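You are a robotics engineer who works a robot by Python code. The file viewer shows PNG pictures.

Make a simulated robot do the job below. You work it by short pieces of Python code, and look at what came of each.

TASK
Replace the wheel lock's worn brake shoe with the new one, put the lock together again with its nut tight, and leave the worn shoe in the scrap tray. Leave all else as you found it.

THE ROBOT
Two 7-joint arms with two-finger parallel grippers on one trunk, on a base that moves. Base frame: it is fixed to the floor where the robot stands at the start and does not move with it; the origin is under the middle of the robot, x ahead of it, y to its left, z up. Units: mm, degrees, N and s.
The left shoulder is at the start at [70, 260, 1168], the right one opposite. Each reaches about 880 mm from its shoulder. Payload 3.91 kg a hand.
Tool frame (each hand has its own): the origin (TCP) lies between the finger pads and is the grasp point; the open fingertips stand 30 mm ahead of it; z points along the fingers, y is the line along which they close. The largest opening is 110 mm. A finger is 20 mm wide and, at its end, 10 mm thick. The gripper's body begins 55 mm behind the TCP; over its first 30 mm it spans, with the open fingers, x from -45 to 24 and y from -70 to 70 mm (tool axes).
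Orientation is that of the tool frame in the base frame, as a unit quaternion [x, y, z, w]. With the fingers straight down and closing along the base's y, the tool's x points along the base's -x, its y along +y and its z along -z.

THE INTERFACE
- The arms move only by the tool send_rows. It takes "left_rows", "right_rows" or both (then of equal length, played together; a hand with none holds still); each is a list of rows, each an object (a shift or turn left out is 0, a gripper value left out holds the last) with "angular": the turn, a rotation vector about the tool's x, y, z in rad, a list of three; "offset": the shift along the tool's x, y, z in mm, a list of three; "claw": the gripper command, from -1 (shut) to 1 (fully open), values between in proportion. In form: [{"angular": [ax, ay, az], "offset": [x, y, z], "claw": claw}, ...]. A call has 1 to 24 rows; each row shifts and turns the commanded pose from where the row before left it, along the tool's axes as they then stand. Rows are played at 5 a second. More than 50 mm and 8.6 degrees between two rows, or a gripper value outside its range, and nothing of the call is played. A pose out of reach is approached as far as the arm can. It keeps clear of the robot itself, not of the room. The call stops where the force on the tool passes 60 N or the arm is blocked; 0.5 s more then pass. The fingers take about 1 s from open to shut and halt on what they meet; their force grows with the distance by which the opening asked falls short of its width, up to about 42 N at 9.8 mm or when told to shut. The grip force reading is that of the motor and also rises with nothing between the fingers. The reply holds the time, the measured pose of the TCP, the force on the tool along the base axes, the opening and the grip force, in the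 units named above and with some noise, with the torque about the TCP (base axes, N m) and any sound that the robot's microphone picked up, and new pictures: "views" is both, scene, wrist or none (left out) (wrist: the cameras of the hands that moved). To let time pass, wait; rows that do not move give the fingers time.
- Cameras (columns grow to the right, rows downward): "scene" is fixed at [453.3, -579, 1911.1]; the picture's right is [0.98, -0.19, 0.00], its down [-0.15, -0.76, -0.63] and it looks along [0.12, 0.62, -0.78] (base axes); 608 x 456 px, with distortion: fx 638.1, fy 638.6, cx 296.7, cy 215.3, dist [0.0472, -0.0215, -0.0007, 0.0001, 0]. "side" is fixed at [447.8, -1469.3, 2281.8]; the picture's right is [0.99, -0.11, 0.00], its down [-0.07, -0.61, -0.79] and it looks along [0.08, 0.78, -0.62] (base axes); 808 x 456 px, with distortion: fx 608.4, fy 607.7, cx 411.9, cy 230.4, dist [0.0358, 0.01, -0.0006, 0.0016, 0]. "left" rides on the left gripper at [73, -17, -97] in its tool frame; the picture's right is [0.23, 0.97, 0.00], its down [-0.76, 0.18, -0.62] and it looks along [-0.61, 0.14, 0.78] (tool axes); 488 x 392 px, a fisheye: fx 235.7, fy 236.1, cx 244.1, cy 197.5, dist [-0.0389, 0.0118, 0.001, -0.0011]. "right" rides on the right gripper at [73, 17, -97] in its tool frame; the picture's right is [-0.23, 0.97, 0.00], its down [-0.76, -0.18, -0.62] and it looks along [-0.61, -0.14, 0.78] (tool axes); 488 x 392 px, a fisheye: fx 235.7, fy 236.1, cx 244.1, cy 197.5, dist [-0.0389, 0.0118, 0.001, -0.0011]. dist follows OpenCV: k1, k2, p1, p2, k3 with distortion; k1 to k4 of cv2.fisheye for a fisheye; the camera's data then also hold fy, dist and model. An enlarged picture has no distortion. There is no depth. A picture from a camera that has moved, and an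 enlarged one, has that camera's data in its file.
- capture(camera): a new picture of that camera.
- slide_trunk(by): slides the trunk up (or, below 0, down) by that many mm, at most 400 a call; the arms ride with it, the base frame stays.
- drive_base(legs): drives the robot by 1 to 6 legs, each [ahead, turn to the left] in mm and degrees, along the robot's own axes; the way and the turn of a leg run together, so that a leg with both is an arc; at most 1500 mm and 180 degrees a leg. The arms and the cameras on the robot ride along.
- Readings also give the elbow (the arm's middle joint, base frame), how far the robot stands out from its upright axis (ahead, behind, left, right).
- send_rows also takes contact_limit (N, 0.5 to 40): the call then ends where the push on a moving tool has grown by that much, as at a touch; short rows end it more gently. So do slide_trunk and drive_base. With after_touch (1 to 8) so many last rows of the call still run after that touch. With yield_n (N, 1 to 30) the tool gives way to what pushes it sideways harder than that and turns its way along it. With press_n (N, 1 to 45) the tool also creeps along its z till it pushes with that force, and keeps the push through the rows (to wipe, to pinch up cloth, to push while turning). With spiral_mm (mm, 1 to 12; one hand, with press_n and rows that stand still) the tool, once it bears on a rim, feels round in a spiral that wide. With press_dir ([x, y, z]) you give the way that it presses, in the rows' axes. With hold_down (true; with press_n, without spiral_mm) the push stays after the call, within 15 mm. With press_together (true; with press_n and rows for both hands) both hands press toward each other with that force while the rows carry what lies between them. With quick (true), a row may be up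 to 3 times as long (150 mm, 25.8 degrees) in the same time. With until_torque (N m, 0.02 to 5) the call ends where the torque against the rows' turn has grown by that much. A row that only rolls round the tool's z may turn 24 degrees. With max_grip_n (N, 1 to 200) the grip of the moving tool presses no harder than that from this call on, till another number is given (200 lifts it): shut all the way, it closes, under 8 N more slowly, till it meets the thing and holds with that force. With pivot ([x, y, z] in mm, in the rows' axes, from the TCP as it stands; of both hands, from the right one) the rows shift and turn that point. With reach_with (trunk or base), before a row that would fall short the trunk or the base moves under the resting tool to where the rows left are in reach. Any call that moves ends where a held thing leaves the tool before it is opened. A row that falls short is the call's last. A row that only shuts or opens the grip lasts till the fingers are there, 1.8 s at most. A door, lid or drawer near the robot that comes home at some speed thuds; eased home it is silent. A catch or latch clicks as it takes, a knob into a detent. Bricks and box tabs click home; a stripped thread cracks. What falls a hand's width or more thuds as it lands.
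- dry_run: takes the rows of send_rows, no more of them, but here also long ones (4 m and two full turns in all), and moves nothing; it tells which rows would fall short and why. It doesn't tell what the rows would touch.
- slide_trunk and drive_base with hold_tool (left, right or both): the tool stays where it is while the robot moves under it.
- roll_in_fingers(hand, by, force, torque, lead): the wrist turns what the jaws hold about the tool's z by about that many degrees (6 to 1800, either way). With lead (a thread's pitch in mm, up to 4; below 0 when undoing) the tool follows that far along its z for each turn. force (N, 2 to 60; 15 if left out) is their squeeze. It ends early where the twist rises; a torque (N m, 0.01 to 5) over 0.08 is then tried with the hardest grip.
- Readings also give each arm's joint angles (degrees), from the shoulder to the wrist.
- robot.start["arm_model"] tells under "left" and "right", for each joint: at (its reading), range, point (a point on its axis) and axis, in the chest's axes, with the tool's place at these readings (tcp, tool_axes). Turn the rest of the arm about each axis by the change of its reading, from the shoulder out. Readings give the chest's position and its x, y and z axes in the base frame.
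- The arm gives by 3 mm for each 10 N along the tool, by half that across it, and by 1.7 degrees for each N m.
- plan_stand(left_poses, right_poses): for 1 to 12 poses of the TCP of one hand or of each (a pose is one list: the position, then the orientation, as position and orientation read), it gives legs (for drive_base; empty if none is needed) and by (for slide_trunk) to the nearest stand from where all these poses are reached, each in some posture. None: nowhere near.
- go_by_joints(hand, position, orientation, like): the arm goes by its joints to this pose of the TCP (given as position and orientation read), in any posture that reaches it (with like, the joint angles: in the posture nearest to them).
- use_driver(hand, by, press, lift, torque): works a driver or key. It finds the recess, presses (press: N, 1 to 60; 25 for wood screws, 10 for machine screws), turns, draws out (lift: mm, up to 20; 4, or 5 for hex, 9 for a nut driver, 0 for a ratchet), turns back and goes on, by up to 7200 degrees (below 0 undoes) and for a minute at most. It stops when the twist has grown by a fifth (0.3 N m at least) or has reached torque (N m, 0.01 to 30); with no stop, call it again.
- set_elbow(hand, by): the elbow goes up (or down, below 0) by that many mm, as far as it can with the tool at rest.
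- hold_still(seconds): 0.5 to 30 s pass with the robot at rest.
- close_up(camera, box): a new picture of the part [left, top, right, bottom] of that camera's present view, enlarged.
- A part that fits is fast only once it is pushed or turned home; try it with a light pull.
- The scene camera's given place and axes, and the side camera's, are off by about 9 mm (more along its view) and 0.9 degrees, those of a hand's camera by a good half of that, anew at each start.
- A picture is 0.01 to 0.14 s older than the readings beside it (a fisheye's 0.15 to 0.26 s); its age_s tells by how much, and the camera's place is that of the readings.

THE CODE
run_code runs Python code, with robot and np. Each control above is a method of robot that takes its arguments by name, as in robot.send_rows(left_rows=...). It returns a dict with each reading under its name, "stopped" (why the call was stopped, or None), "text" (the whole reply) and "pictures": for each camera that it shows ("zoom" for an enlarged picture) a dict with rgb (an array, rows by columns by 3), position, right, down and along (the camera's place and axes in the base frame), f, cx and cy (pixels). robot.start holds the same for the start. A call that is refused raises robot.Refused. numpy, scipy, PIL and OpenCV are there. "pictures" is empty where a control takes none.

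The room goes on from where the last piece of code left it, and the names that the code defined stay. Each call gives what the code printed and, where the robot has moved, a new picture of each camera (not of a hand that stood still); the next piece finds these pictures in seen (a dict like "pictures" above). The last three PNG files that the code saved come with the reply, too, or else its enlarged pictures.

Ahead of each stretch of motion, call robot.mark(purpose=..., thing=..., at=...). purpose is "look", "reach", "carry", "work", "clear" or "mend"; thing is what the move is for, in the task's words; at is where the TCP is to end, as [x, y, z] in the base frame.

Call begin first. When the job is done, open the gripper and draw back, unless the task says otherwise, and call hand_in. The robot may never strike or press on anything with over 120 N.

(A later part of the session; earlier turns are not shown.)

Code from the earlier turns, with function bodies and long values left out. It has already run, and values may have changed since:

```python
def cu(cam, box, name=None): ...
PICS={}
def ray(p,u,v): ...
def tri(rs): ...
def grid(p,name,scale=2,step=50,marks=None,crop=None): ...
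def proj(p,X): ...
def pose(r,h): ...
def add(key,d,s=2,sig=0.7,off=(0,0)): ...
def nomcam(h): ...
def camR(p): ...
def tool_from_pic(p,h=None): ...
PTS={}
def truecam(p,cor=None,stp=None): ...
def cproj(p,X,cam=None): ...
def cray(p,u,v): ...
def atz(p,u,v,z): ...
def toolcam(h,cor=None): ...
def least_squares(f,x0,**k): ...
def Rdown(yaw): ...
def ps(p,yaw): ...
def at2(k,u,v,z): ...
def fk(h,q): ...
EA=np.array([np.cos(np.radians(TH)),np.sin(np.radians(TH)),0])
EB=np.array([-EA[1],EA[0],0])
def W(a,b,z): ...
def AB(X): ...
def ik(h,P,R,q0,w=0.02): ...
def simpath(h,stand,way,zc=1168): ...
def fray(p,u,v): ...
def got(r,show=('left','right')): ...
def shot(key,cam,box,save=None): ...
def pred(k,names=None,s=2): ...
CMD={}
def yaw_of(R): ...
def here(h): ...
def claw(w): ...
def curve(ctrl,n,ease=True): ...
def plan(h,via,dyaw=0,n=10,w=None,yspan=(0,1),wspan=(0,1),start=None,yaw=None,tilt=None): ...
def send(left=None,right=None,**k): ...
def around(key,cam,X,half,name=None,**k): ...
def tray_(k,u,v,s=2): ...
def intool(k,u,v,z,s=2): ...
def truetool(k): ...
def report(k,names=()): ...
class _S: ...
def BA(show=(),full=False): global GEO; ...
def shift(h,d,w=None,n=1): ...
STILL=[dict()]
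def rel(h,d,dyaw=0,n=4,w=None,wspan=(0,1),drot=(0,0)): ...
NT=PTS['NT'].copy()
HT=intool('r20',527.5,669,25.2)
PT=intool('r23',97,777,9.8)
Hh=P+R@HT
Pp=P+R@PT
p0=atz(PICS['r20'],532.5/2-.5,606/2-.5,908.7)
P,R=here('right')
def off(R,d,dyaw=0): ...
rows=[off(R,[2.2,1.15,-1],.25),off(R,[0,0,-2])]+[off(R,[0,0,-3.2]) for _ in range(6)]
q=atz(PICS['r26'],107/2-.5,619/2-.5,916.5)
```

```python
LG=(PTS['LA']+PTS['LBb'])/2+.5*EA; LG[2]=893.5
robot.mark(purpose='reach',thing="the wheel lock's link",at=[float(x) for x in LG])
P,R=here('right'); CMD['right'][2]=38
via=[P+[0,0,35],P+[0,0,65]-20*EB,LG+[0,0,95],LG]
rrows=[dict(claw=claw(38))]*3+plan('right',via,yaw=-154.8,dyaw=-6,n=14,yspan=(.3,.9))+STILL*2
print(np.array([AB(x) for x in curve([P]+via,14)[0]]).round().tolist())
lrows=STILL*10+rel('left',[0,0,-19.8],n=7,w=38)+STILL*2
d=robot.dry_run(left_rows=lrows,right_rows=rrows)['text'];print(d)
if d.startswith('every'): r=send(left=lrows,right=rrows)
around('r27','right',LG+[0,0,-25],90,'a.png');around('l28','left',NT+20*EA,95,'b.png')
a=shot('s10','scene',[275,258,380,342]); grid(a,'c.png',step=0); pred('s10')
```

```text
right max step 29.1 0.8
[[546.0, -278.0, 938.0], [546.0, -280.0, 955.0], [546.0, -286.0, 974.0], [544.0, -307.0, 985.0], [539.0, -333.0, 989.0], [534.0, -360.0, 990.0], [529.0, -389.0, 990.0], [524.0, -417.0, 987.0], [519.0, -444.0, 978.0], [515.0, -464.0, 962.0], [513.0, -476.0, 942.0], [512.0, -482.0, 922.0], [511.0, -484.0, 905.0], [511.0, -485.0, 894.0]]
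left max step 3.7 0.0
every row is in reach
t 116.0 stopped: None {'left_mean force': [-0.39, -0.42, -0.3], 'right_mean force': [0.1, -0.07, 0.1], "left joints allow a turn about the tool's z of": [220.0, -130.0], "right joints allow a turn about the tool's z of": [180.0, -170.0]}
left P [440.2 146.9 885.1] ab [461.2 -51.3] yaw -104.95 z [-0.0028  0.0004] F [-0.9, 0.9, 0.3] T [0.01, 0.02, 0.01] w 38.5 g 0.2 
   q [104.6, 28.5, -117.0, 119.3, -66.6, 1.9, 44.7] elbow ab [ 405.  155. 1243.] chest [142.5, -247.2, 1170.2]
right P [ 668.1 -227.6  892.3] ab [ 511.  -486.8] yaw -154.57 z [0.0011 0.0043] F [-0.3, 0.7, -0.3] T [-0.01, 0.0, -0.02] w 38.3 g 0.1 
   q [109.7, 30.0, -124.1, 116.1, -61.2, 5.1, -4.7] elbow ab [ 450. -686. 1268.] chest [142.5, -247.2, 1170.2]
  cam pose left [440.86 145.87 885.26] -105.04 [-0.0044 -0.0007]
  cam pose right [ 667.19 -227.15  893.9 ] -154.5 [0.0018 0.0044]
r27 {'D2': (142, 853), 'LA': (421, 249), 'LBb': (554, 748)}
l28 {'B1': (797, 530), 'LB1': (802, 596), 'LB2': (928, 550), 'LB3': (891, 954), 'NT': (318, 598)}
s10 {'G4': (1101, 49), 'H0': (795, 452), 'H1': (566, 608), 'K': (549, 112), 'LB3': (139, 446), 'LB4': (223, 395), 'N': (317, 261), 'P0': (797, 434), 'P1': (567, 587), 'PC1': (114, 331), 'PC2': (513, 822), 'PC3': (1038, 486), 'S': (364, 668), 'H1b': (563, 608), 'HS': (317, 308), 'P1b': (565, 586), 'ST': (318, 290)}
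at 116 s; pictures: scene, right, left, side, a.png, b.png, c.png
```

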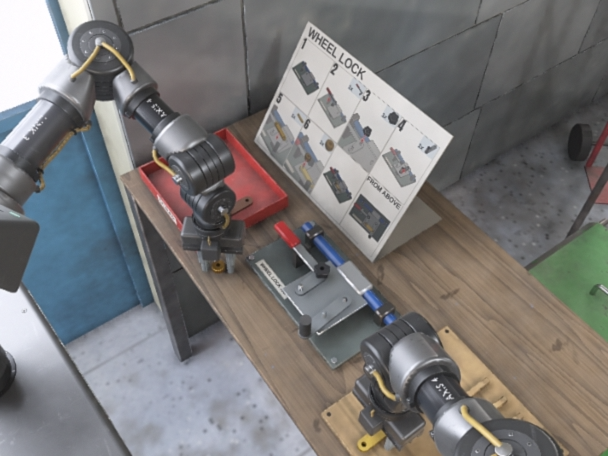

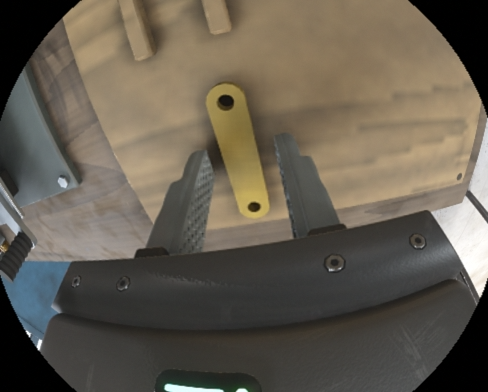

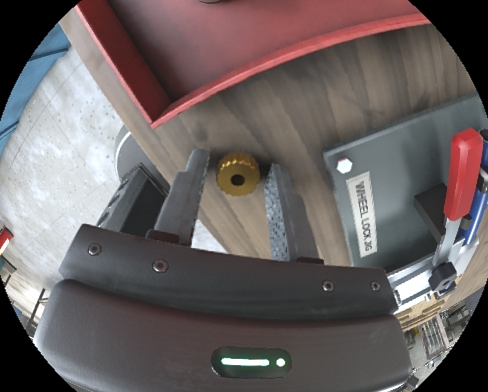

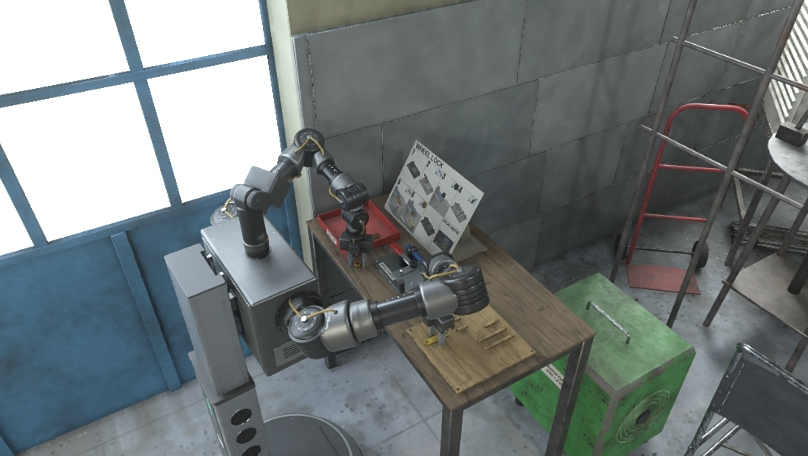

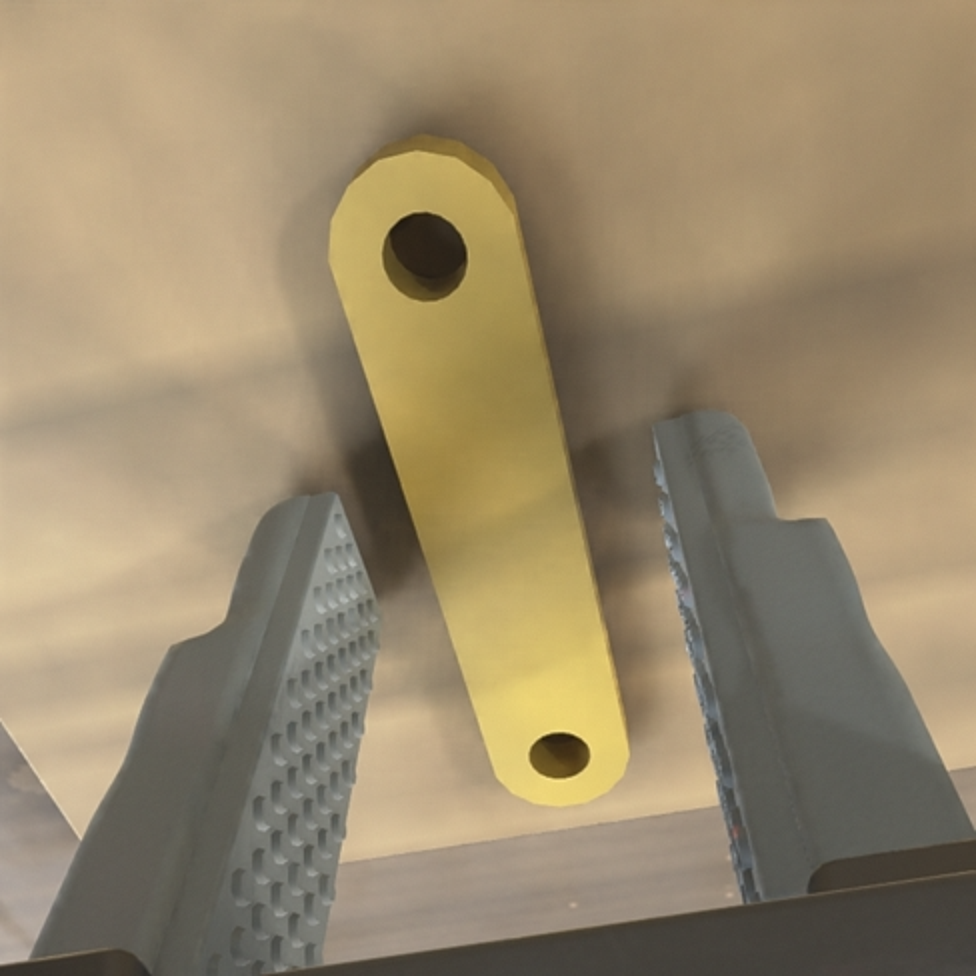

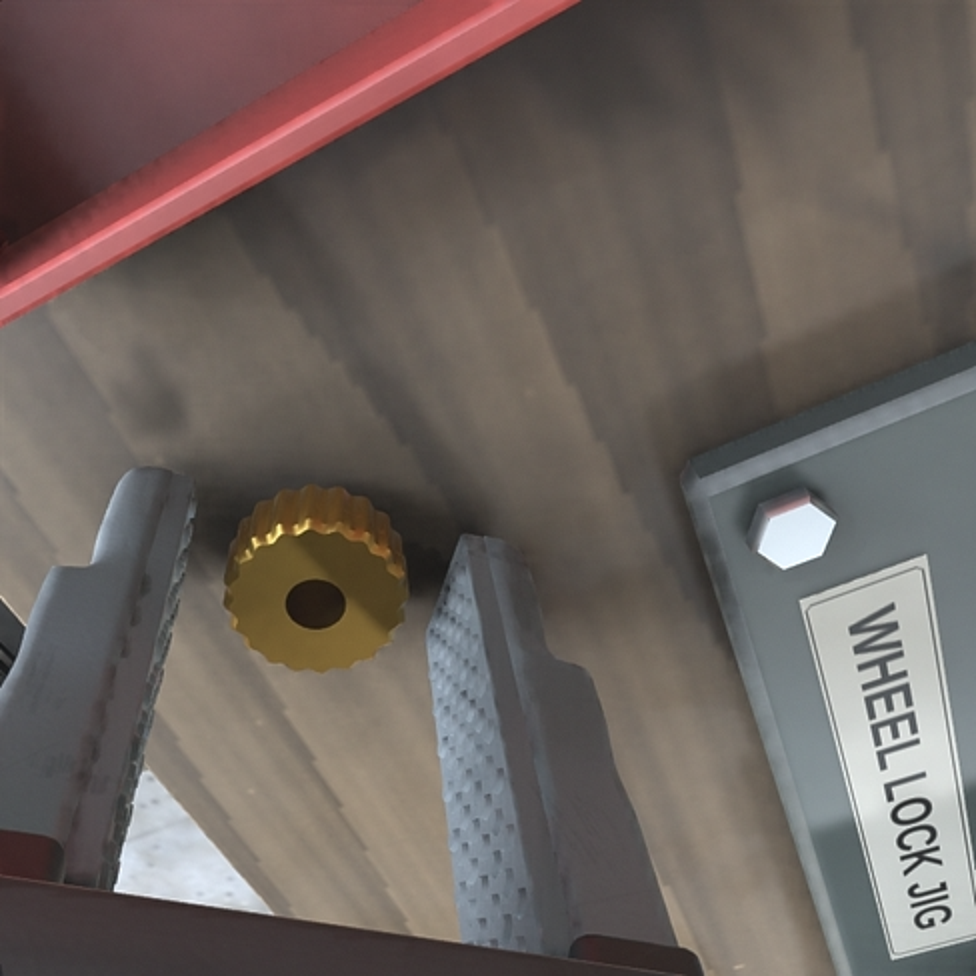

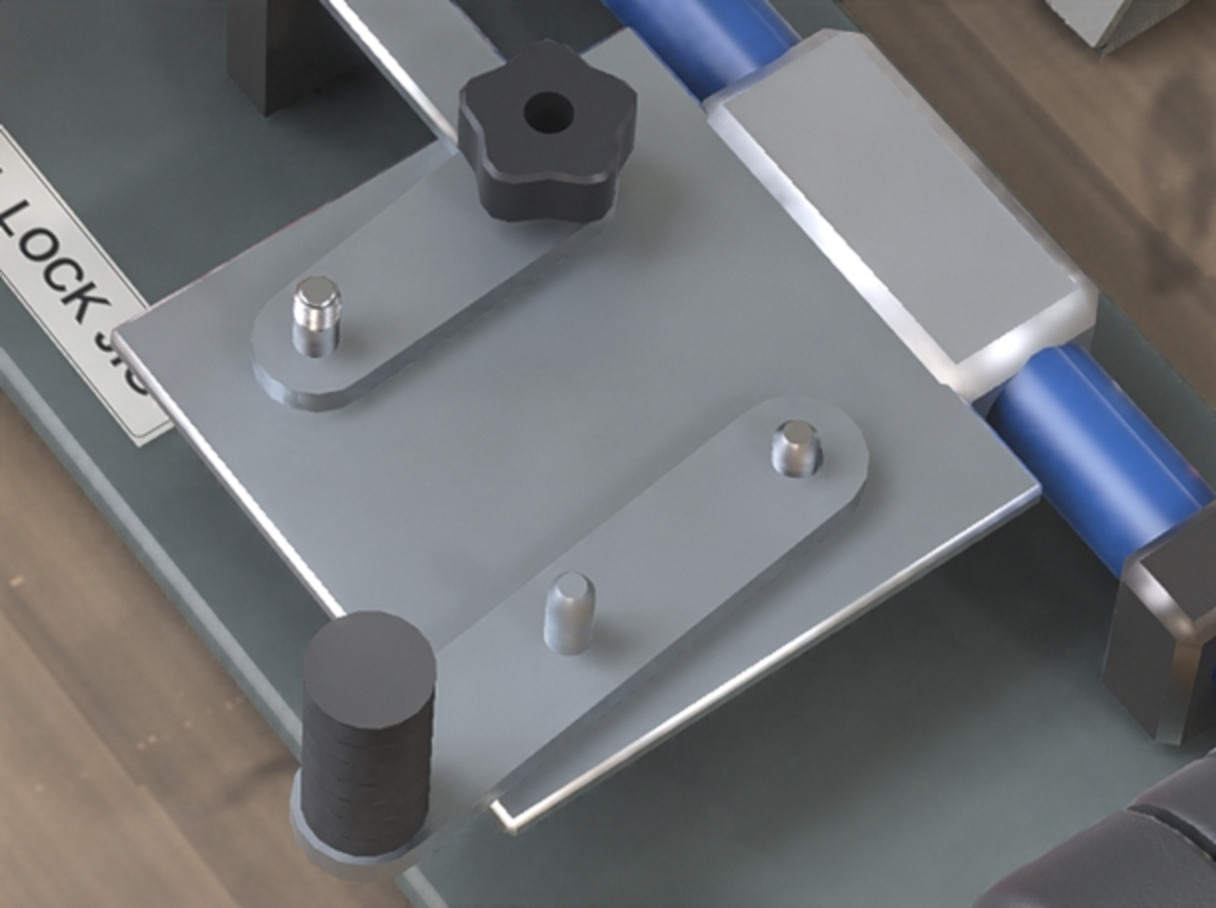

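```python
for z in (24,24.5,25,25.5):
    a,b=intool('r27',425,256.5,z),intool('r27',559,755.5,z); print(z,a.round(2),b.round(2),np.linalg.norm(a-b))
print('nut',intool('l28',315.5,604,18.3))
Q=atz(PICS['s10'],572/2-.5,585/2-.5,916.5); ST=PTS['ST'].copy(); ylk=np.degrees(np.arctan2(*(Q-ST)[[1,0]])); print(Q,np.linalg.norm((Q-ST)[:2]),ylk)
r=send(left=[dict(claw=claw(19))],right=[dict(claw=claw(12.5))])
a,b=intool('r27',425,256.5,24.8),intool('r27',559,755.5,24.8); xm=(a[0]+b[0])/2
LM=(Q+ST)/2-Rdown(ylk)@np.array([xm,0,0]); LM[2]=934
robot.mark(purpose='carry',thing="the wheel lock's link",at=[float(x) for x in LM])
P,R=here('right'); via=[P+[0,0,125],LM+[0,0,90],LM+[0,0,21]]
rows=plan('right',via,yaw=ylk,dyaw=90,n=18,yspan=(.1,.86))+STILL*2
print(np.array([AB(x) for x in curve([P]+via,18)[0]]).round().tolist())
d=robot.dry_run(right_rows=rows)['text'];print(d)
```

```text
24 [35.48 -0.43 24.  ] [-34.23  -0.58  24.  ] 69.71216609965514
24.5 [35.36 -0.5  24.5 ] [-34.66  -0.65  24.5 ] 70.0174307546037
25 [35.23 -0.57 25.  ] [-35.09  -0.73  25.  ] 70.32269540955228
25.5 [35.1  -0.65 25.5 ] [-35.53  -0.8   25.5 ] 70.62796006450084
nut [-0.05305929 -0.08865558 18.3       ]
[615.02799152 -20.75513299 916.5       ] 70.05907656787052 -64.42747325939025
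t 116.8 stopped: None {'left_mean force': [-0.14, 0.39, 0.4], 'right_mean force': [-0.07, -0.17, 0.05], "left joints allow a turn about the tool's z of": [220.0, -130.0], "right joints allow a turn about the tool's z of": [180.0, -170.0]}
left P [440.4 147.  885.1] ab [461.4 -51.3] yaw -104.95 z [-0.0028  0.0004] F [0.7, 0.3, 0.4] T [-0.02, 0.01, 0.0] w 25.1 g 28.3 
   q [104.6, 28.5, -117.0, 119.2, -66.6, 1.9, 44.6] elbow ab [ 405.  155. 1243.] chest [142.6, -247.2, 1170.2]
right P [ 668.3 -227.5  892.3] ab [ 511.2 -486.8] yaw -155.04 z [0.0026 0.0067] F [-0.5, -0.8, -0.4] T [-0.07, -0.01, -0.01] w 19.3 g 25.7 
   q [109.7, 30.0, -124.0, 116.1, -61.3, 5.1, -4.2] elbow ab [ 450. -686. 1268.] chest [142.6, -247.2, 1170.2]
  cam pose left [441.05 145.97 885.16] -105.04 [-0.0045 -0.0007]
  cam pose right [ 666.05 -226.84  893.73] -155.03 [0.0018 0.0028]
right max step 25.9 7.4
[[510.0, -485.0, 904.0], [510.0, -484.0, 917.0], [510.0, -482.0, 934.0], [511.0, -477.0, 952.0], [512.0, -467.0, 971.0], [515.0, -453.0, 990.0], [518.0, -434.0, 1005.0], [522.0, -411.0, 1014.0], [526.0, -386.0, 1020.0], [530.0, -360.0, 1021.0], [534.0, -335.0, 1021.0], [538.0, -311.0, 1018.0], [542.0, -289.0, 1013.0], [545.0, -269.0, 1004.0], [547.0, -255.0, 992.0], [548.0, -246.0, 978.0], [549.0, -243.0, 965.0], [549.0, -242.0, 955.0]]
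every row is in reach
at 117 s; pictures: scene, right, left, side
```

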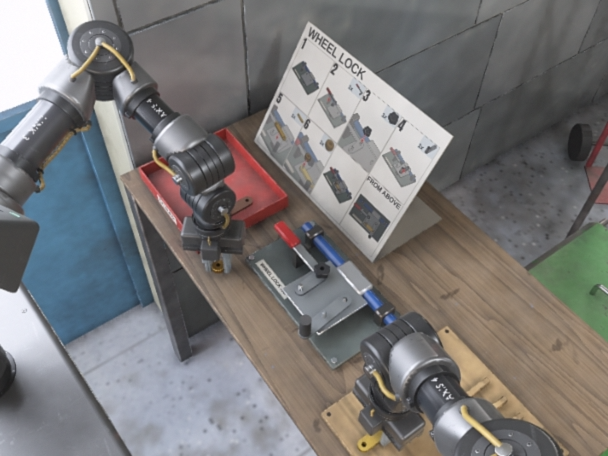

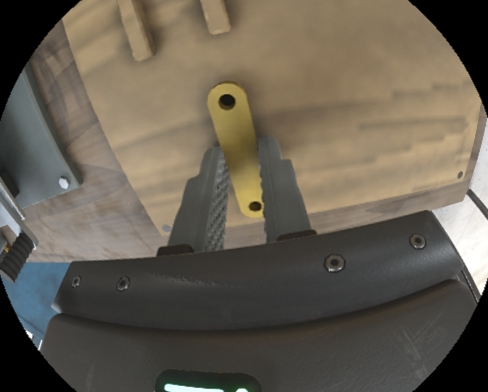

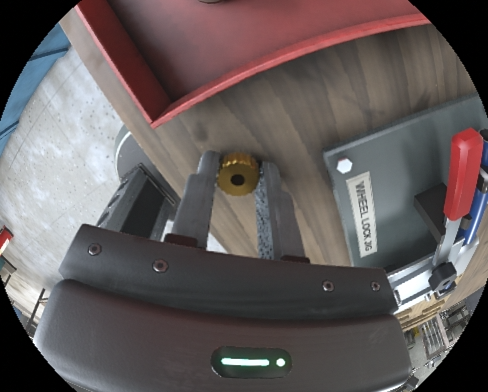

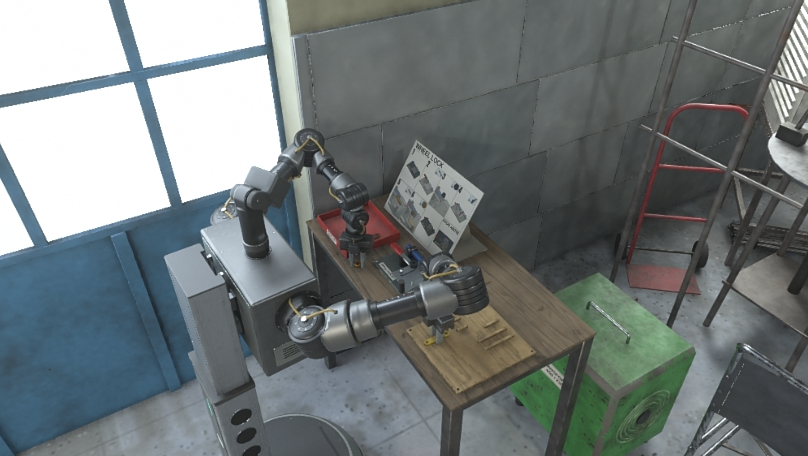

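```python
r=send(right=rows)
around('r28','right',LM+[0,0,-12],92,'a.png');around('r29','right',PTS['ST'],42,'b.png');around('r30','right',(PTS['K']+PTS['P0'])/2,72,'c.png');
```

```text
t 120.9 stopped: None {'left_mean force': [-0.06, -0.57, 0.25], 'right_mean force': [0.15, -0.24, -1.11], "right joints allow a turn about the tool's z of": [260.0, -100.0]}
right P [602.9  12.  953.8] ab [ 552.3 -242. ] yaw -64.58 z [0. 0.] F [1.0, -0.8, -0.7] T [-0.01, 0.01, -0.04] w 19.3 g 26.5 
   q [115.5, -7.1, -123.3, 85.1, -55.3, 28.2, -83.7] elbow ab [ 452. -446. 1315.] chest [142.5, -246.9, 1169.6]
  cam pose right [602.12  12.53 953.44] -64.36 [-0.0005  0.0007]
r28 {'B2': (510, 799), 'H0': (862, 585), 'H1': (550, 691), 'K': (893, 106), 'LB3': (277, 55), 'LB4': (391, 24), 'N': (423, 283), 'P0': (872, 607), 'P1': (550, 718), 'PC1': (198, 48), 'PC2': (443, 743), 'S': (260, 907), 'U1': (62, 642), 'U2': (13, 536), 'H1b': (548, 691), 'HS': (437, 243), 'P1b': (548, 717), 'ST': (432, 259)}
r29 {'LB3': (198, 142), 'LB4': (432, 79), 'N': (497, 607), 'PC1': (39, 128), 'HS': (524, 525), 'ST': (515, 558)}
r30 {'B3': (693, 924), 'H0': (357, 803), 'H1': (13, 919), 'K': (391, 276), 'P0': (367, 826), 'P1': (13, 948), 'PC3': (557, 865), 'H1b': (11, 918), 'P1b': (11, 947)}
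at 121 s; pictures: scene, right, side, a.png, b.png, c.png
```

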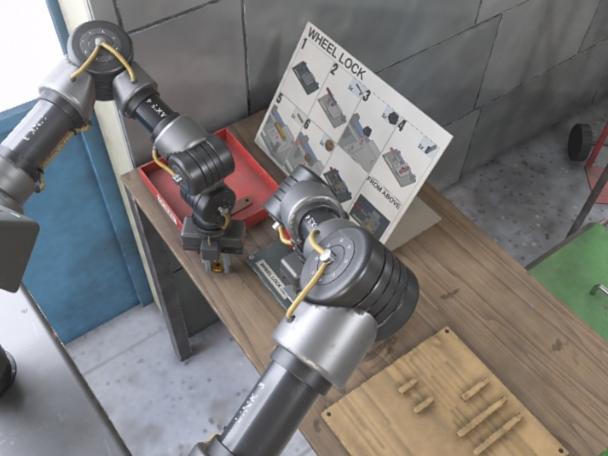

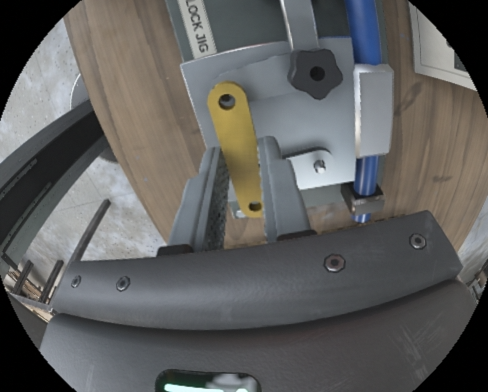

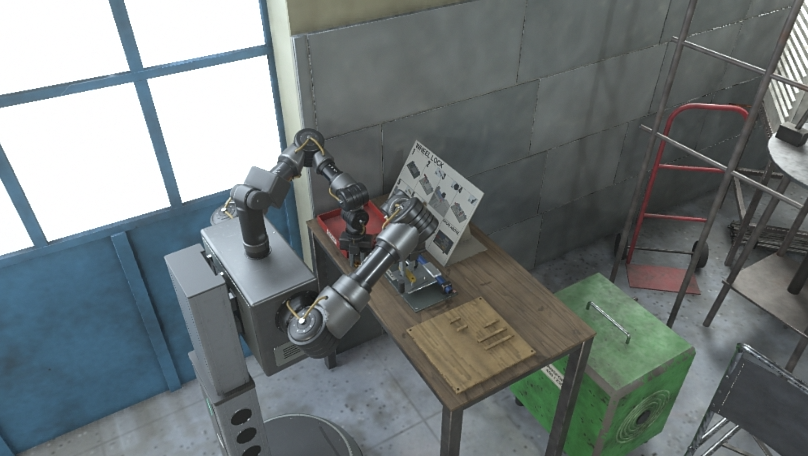

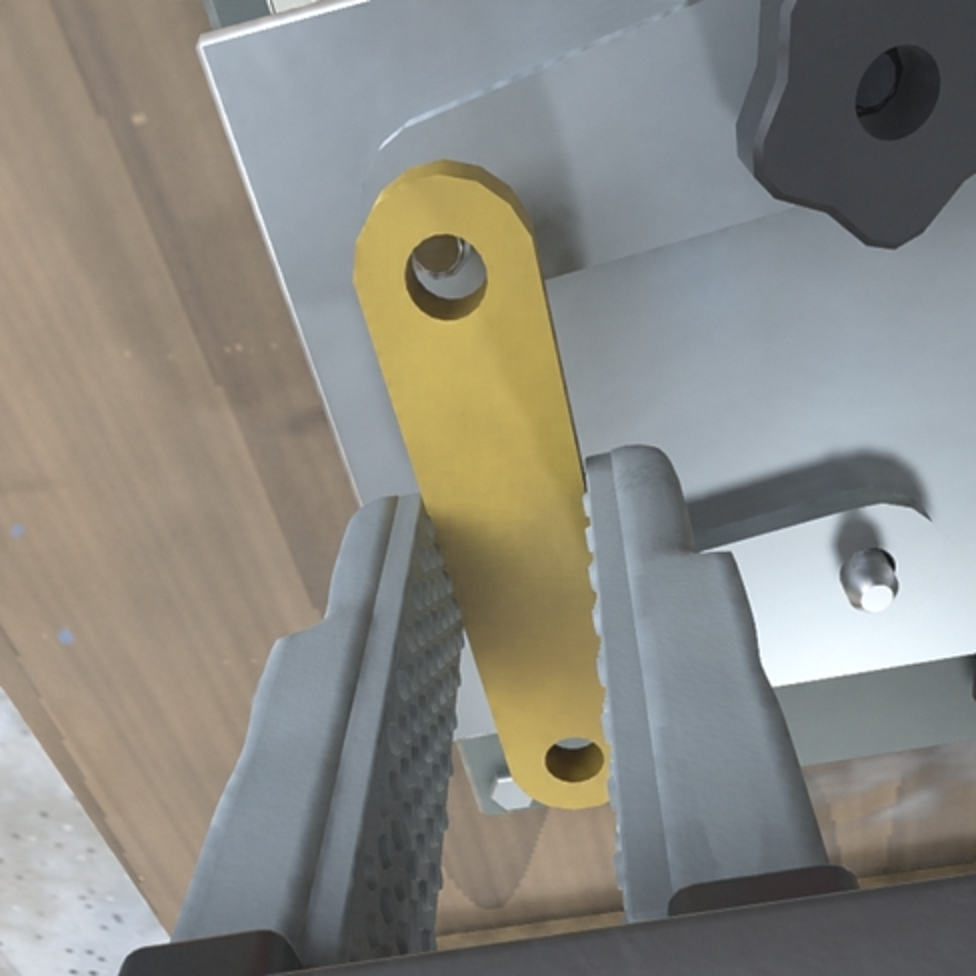

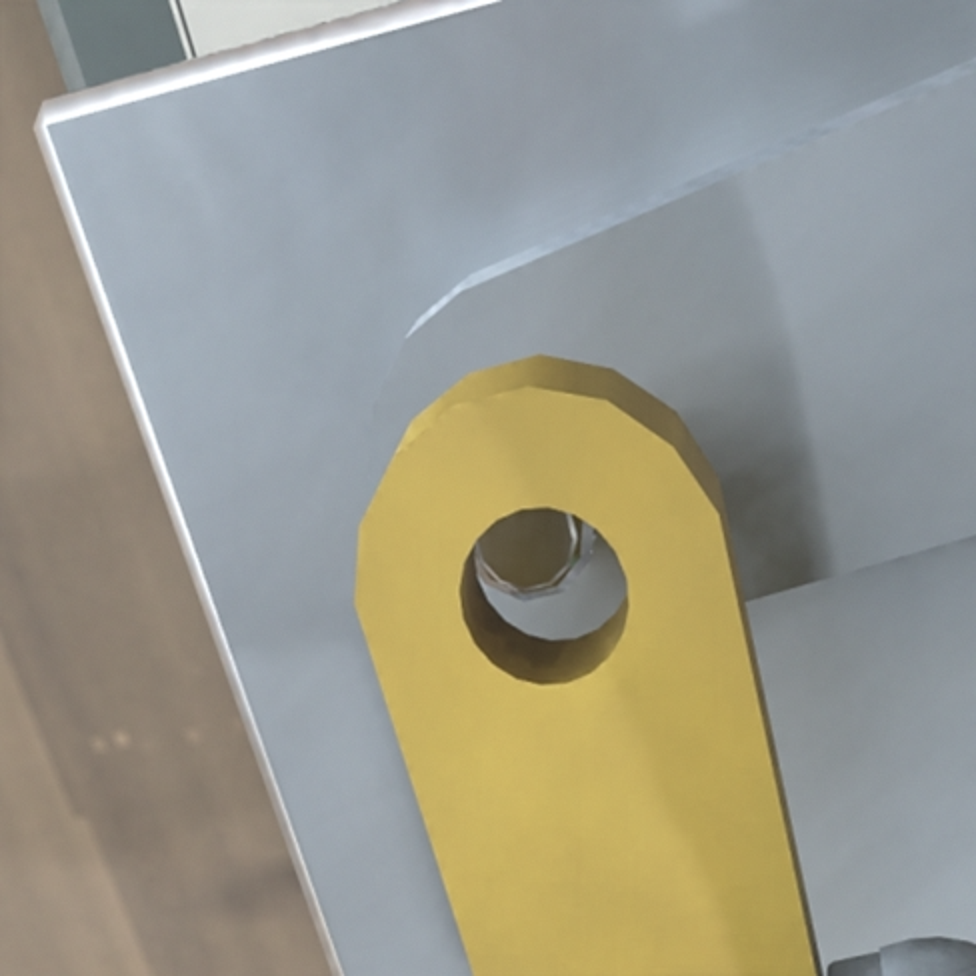

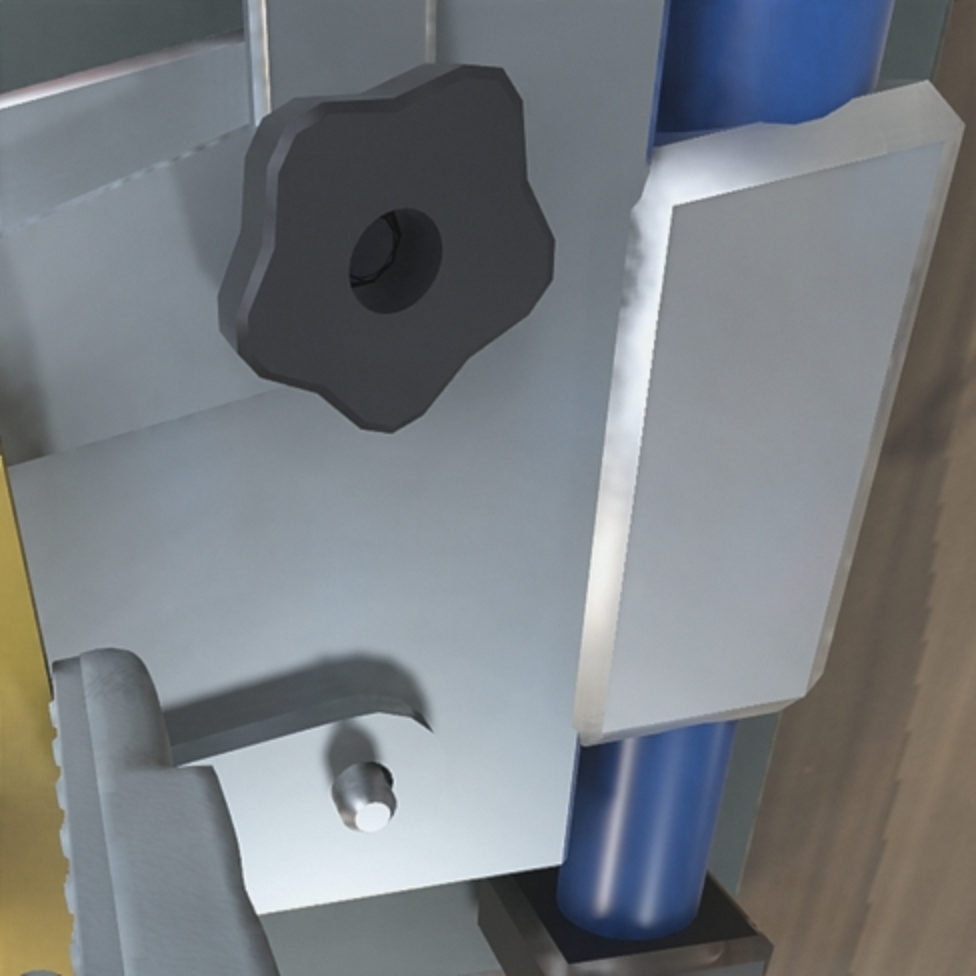

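```python
around('l29','left',LM+[0,0,-15],42,'a.png');around('d7','side',LM+[0,0,-15],36,'b.png');
```

```text
l29 {'B2': (107, 261), 'B3': (754, 151), 'D1': (926, 207), 'D3': (22, 526), 'D4': (697, 456), 'H0': (573, 274), 'H1': (300, 363), 'K': (750, 219), 'N': (369, 337), 'NH': (501, 401), 'NP': (545, 412), 'NS': (631, 484), 'P0': (599, 308), 'P1': (321, 402), 'PC1': (94, 111), 'PC2': (140, 328), 'PC3': (707, 241), 'RA1': (332, 376), 'RA2': (448, 360), 'RB1': (329, 410), 'RB2': (437, 397), 'RC1': (589, 403), 'RC2': (777, 380), 'RD1': (411, 452), 'RD2': (745, 414), 'RE1': (405, 475), 'RE2': (719, 441), 'S': (153, 600), 'U3': (899, 307), 'H1b': (298, 363), 'HS': (308, 233), 'P1b': (320, 402), 'ST': (331, 273), 'LA': (203, 409)}
d7 {'B1': (438, 288), 'B2': (940, 877), 'B3': (1418, 670), 'B4': (888, 114), 'G4': (1292, 362), 'H0': (1044, 508), 'H1': (885, 569), 'K': (906, 311), 'LB1': (460, 326), 'LB2': (516, 304), 'LB3': (638, 536), 'LB4': (696, 512), 'N': (747, 371), 'NS': (1486, 814), 'P0': (1044, 491), 'P1': (885, 550), 'PC1': (623, 438), 'PC2': (843, 693), 'PC3': (1200, 543), 'S': (745, 547), 'T1': (58, 171), 'U2': (478, 843), 'NT': (199, 317), 'H1b': (884, 569), 'HS': (749, 413), 'P1b': (884, 549), 'ST': (748, 397)}
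at 121 s; pictures: a.png, b.png
```

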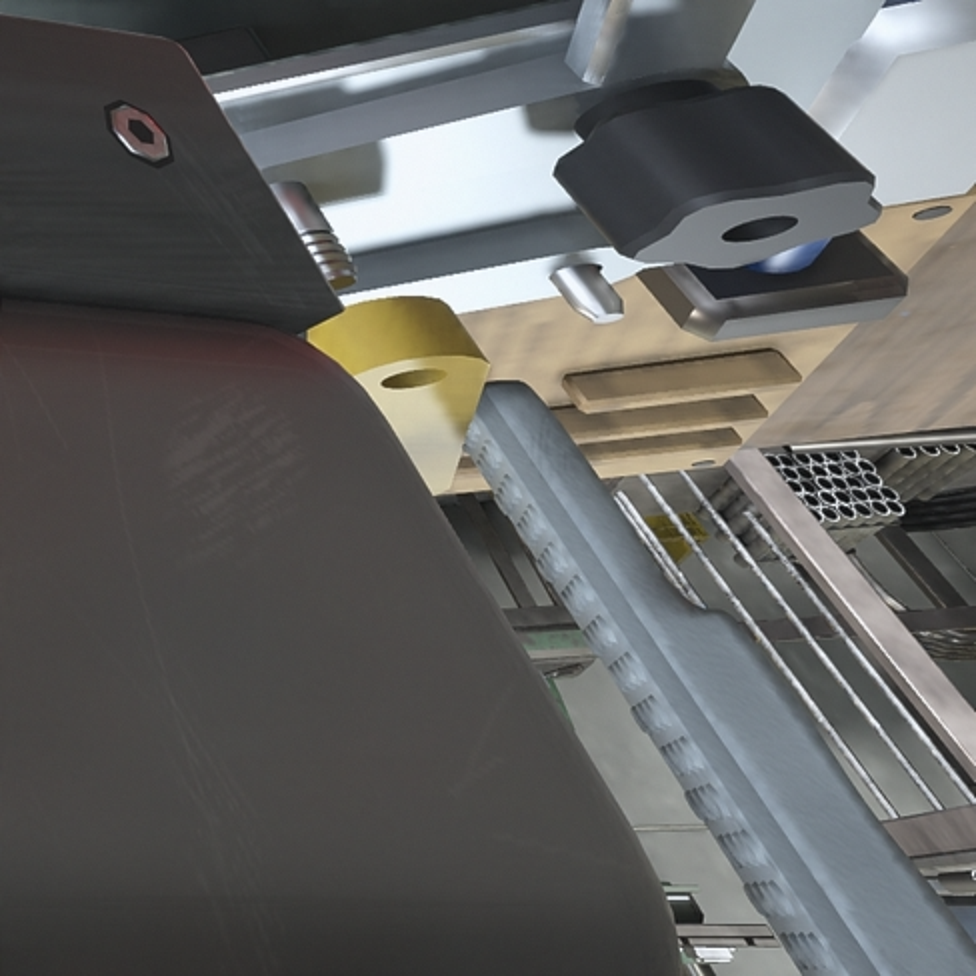

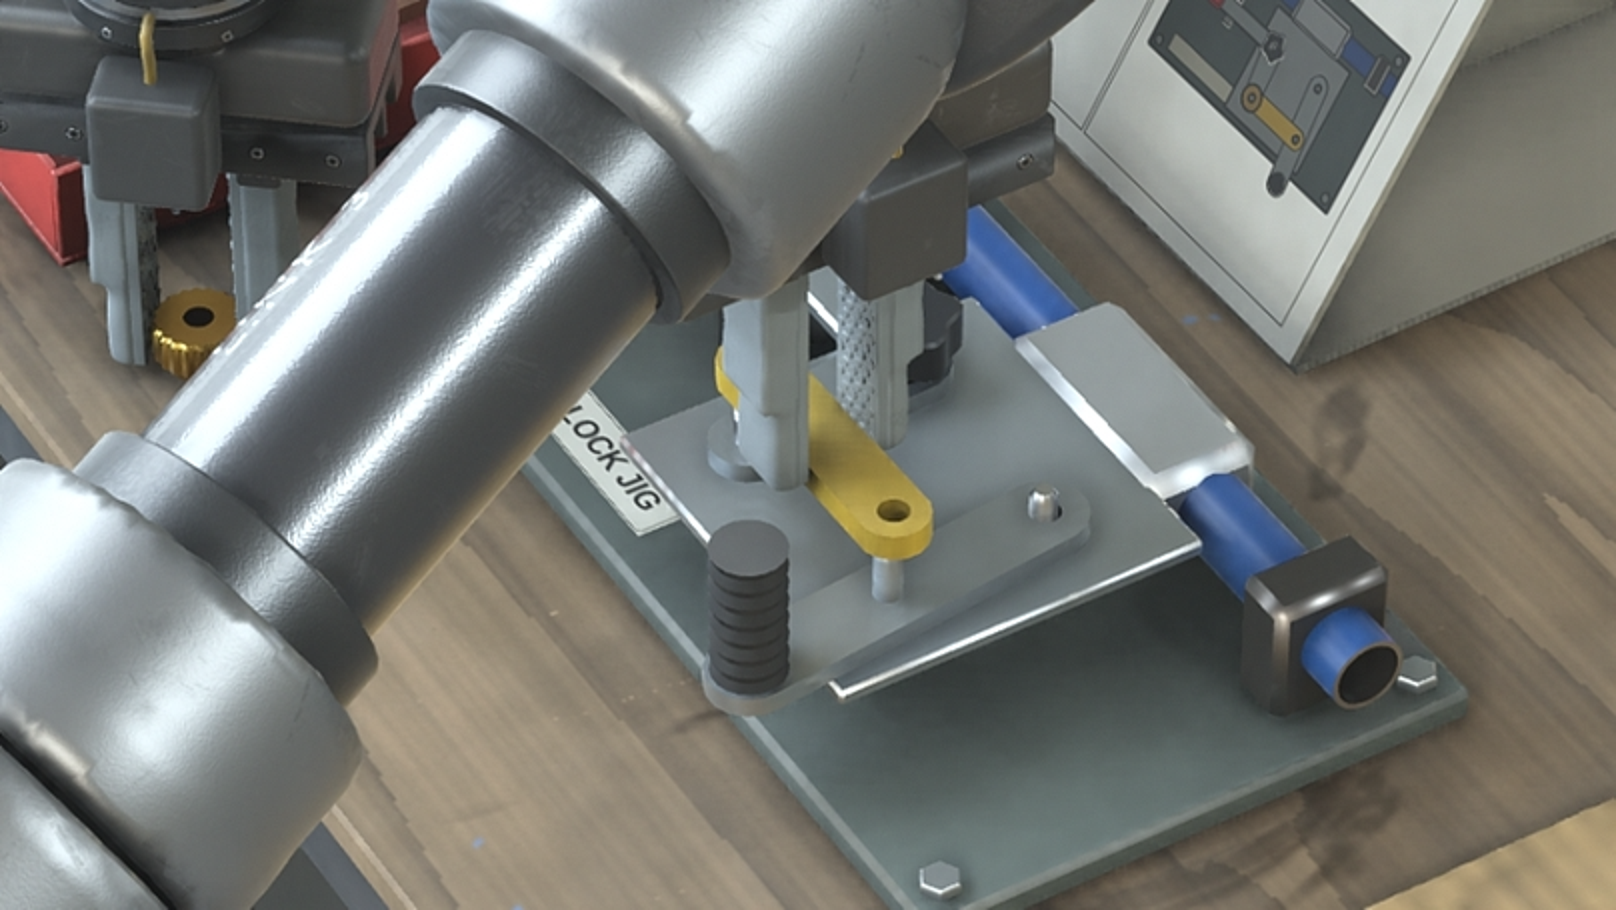

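```python
add('r28',dict(U1=(67,636,1),U2=(17,530,1),B2=(514,794,1.5)))
add('r29',dict(ST=(526.5,537,1.5)))
add('r30',dict(K=(396,261),P0=(372,817)))
BA(['ST','P0'])
report('r28',['ST'])
Q=atz(PICS['s10'],572/2-.5,585/2-.5,916.5); Q2=atz(PICS['r26'],107/2-.5,619/2-.5,916.5); print(Q,Q2)
P,R=truetool('r28')
for z in (24,24.5,25):
    a,b=intool('r29',545,596,z),intool('r28',575,759.5,z); print(z,a.round(2),b.round(2),np.linalg.norm(a-b),'need',(PTS['ST']-(P+R@a)).round(2),((Q+Q2)/2-(P+R@b)).round(2))
print('side',cproj(PICS['d7'],P+R@b)*2+1,cproj(PICS['d7'],(Q+Q2)/2-[0,0,12])*2+1)
```

```text
left [ 3.4 -2.9 -4.7] [-0.14  0.17 -0.12] sd [0.2 0.4 0.6] [0.09 0.08 0.06]
right [ 1.   2.7 10.5] [-0.3  -0.11 -0.28] sd [0.2 0.4 0.5] [0.08 0.07 0.06]
geo [ 9.8  55.92 29.94] cost 92.4 734
ST [584.8  42.5 915.7] [0.3 0.3 0.6]
P0 [659.2   5.4 908.7] [0.3 0.3 0.6]
('left', 0) [0.45 0.09 0.05] [-0.01 -0.05  0.04]
('left', 1) [-0.18  0.7   0.15] [-0.01 -0.11  0.02]
('left', 2) [ 1.22  0.06 -0.05] [-0.15 -0.01 -0.09]
('left', 3) [-0.28 -0.68  2.28] [-0.16 -0.08 -0.03]
('left', 4) [-0.01 -0.54 -1.32] [-0.05 -0.    0.  ]
('left', 6) [ 0.45 -0.16  0.42] [-0.03 -0.06 -0.01]
('left', 7) [ 0.25 -0.22  0.18] [-0.03 -0.01 -0.02]
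('left', 10) [-0.99  1.02  0.55] [0.08 0.07 0.7 ]
('left', 14) [0.57 0.91 0.2 ] [ 0.04 -0.03 -0.03]
('left', 18) [ 0.42 -0.11 -0.62] [ 0.01 -0.01 -0.01]
('right', 0) [-0.3  -0.27 -0.18] [-0.09  0.01  0.04]
('right', 1) [-0.03  0.39 -0.56] [ 0.08  0.09 -0.05]
('right', 10) [-1.27 -0.14  1.52] [-0.14  0.12  0.44]
('right', 11) [ 0.7   0.13 -0.86] [-0.04 -0.02 -0.1 ]
('right', 13) [ 0.21 -0.25 -0.49] [-0.01 -0.03  0.03]
('right', 14) [-0.17 -0.06 -0.11] [-0.04  0.04  0.01]
('right', 15) [-0.08 -0.1   0.8 ] [ 0.03 -0.01  0.01]
('right', 16) [-1.14 -0.11 -0.49] [-0.03  0.05  0.05]
('right', 18) [0.96 0.24 0.73] [ 0.03 -0.03 -0.04]
('right', 19) [ 0.06 -0.35 -0.54] [-0.04 -0.03 -0.11]
('right', 22) [-0.23 -0.91  0.73] [-0.04  0.03 -0.06]
true tool [601.77  11.54 954.22] -64.42 [-0.001 -0.   ] minus read [-0.35 -1.    0.78]
   ST in tool [35.24 -1.9  38.54] base diff [-16.96  30.96 -38.52]
[615.03429334 -20.75305084 916.5       ] [614.67328278 -21.15011752 916.5       ]
24 [35.49  0.33 24.  ] [-33.91   0.28  24.  ] 69.40121684567735 need [ -1.91  -1.19 -14.53] [ -1.79  -2.02 -13.7 ]
24.5 [35.37  0.26 24.5 ] [-34.34   0.21  24.5 ] 69.70514236631573 need [ -1.9   -1.05 -14.03] [ -1.91  -1.6  -13.2 ]
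25 [35.24  0.19 25.  ] [-34.77   0.14  25.  ] 70.00906788695409 need [ -1.89  -0.9  -13.53] [ -2.03  -1.19 -12.7 ]
side [[895.41355334 509.60320979]] [[887.43887151 583.25140369]]
at 121 s; pictures: none, as the robot has not moved
```

```python
P,R=here('right')
rows=[off(R,[-1.95,-1.1,-1]),off(R,[0,0,-2])]+[off(R,[0,0,-3.1]) for _ in range(7)]
r=send(right=rows,contact_limit=6)
around('r31','right',LM+[0,0,-24],92,'a.png');around('d8','side',LM+[0,0,-15],36,'b.png');around('l30','left',LM+[0,0,-15],42,'c.png');
```

```text
t 123.5 stopped: stopped in row 9 (right hand): the force on the tool changed by as much as was asked; the commanded pose now lies on the row's line, as far along as the tool got {"right joints allow a turn about the tool's z of": [260.0, -100.0], 'stopped in row 9 (right hand)': "the force on the tool changed by as much as was asked; the commanded pose now lies on the row's line, as far along as the tool got"}
right P [597.9  11.3 933.9] ab [ 547.5 -240.5] yaw -64.84 z [0.0021 0.0034] F [2.0, 2.1, -2.0] T [0.03, -0.09, -0.08] w 19.3 g 25.7 
   q [113.5, -7.1, -123.6, 86.0, -54.7, 25.4, -82.5] elbow ab [ 450. -448. 1305.] chest [142.9, -246.8, 1169.6]
  cam pose right [598.31  10.88 933.46] -64.87 [0.0021 0.0037]
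r31 {'B2': (488, 826), 'H0': (891, 614), 'H1': (539, 734), 'K': (961, 82), 'LB3': (228, 26), 'N': (402, 296), 'P0': (905, 640), 'P1': (541, 766), 'PC1': (136, 21), 'PC2': (418, 780), 'H1b': (537, 733), 'HS': (414, 244), 'P1b': (539, 765), 'ST': (411, 265)}
d8 {'B1': (438, 288), 'B2': (940, 877), 'B3': (1418, 670), 'B4': (888, 114), 'G4': (1292, 362), 'H0': (1044, 508), 'H1': (885, 569), 'K': (906, 311), 'LB1': (460, 326), 'LB2': (516, 304), 'LB3': (638, 536), 'LB4': (696, 512), 'N': (747, 371), 'NS': (1486, 814), 'P0': (1044, 491), 'P1': (885, 550), 'PC1': (623, 438), 'PC2': (843, 693), 'PC3': (1200, 543), 'S': (745, 547), 'T1': (58, 171), 'U2': (478, 843), 'NT': (199, 317), 'H1b': (884, 569), 'HS': (749, 413), 'P1b': (884, 549), 'ST': (749, 397)}
l30 {'B2': (114, 262), 'B3': (768, 152), 'D1': (943, 208), 'D3': (28, 530), 'D4': (711, 461), 'H0': (584, 276), 'H1': (308, 366), 'K': (764, 221), 'N': (378, 340), 'NH': (512, 404), 'NP': (557, 415), 'NS': (644, 488), 'P0': (611, 311), 'P1': (330, 405), 'PC1': (100, 111), 'PC2': (147, 330), 'PC3': (721, 243), 'RA1': (341, 379), 'RA2': (459, 363), 'RB1': (338, 414), 'RB2': (448, 400), 'RC1': (601, 406), 'RC2': (792, 384), 'RD1': (421, 456), 'RD2': (760, 418), 'RE1': (415, 479), 'RE2': (733, 445), 'S': (159, 605), 'U3': (915, 310), 'H1b': (307, 366), 'HS': (317, 235), 'P1b': (329, 405), 'ST': (340, 275), 'LA': (211, 413), 'LBb': (6, 439)}
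at 123 s; pictures: scene, right, side, a.png, b.png, c.png
```

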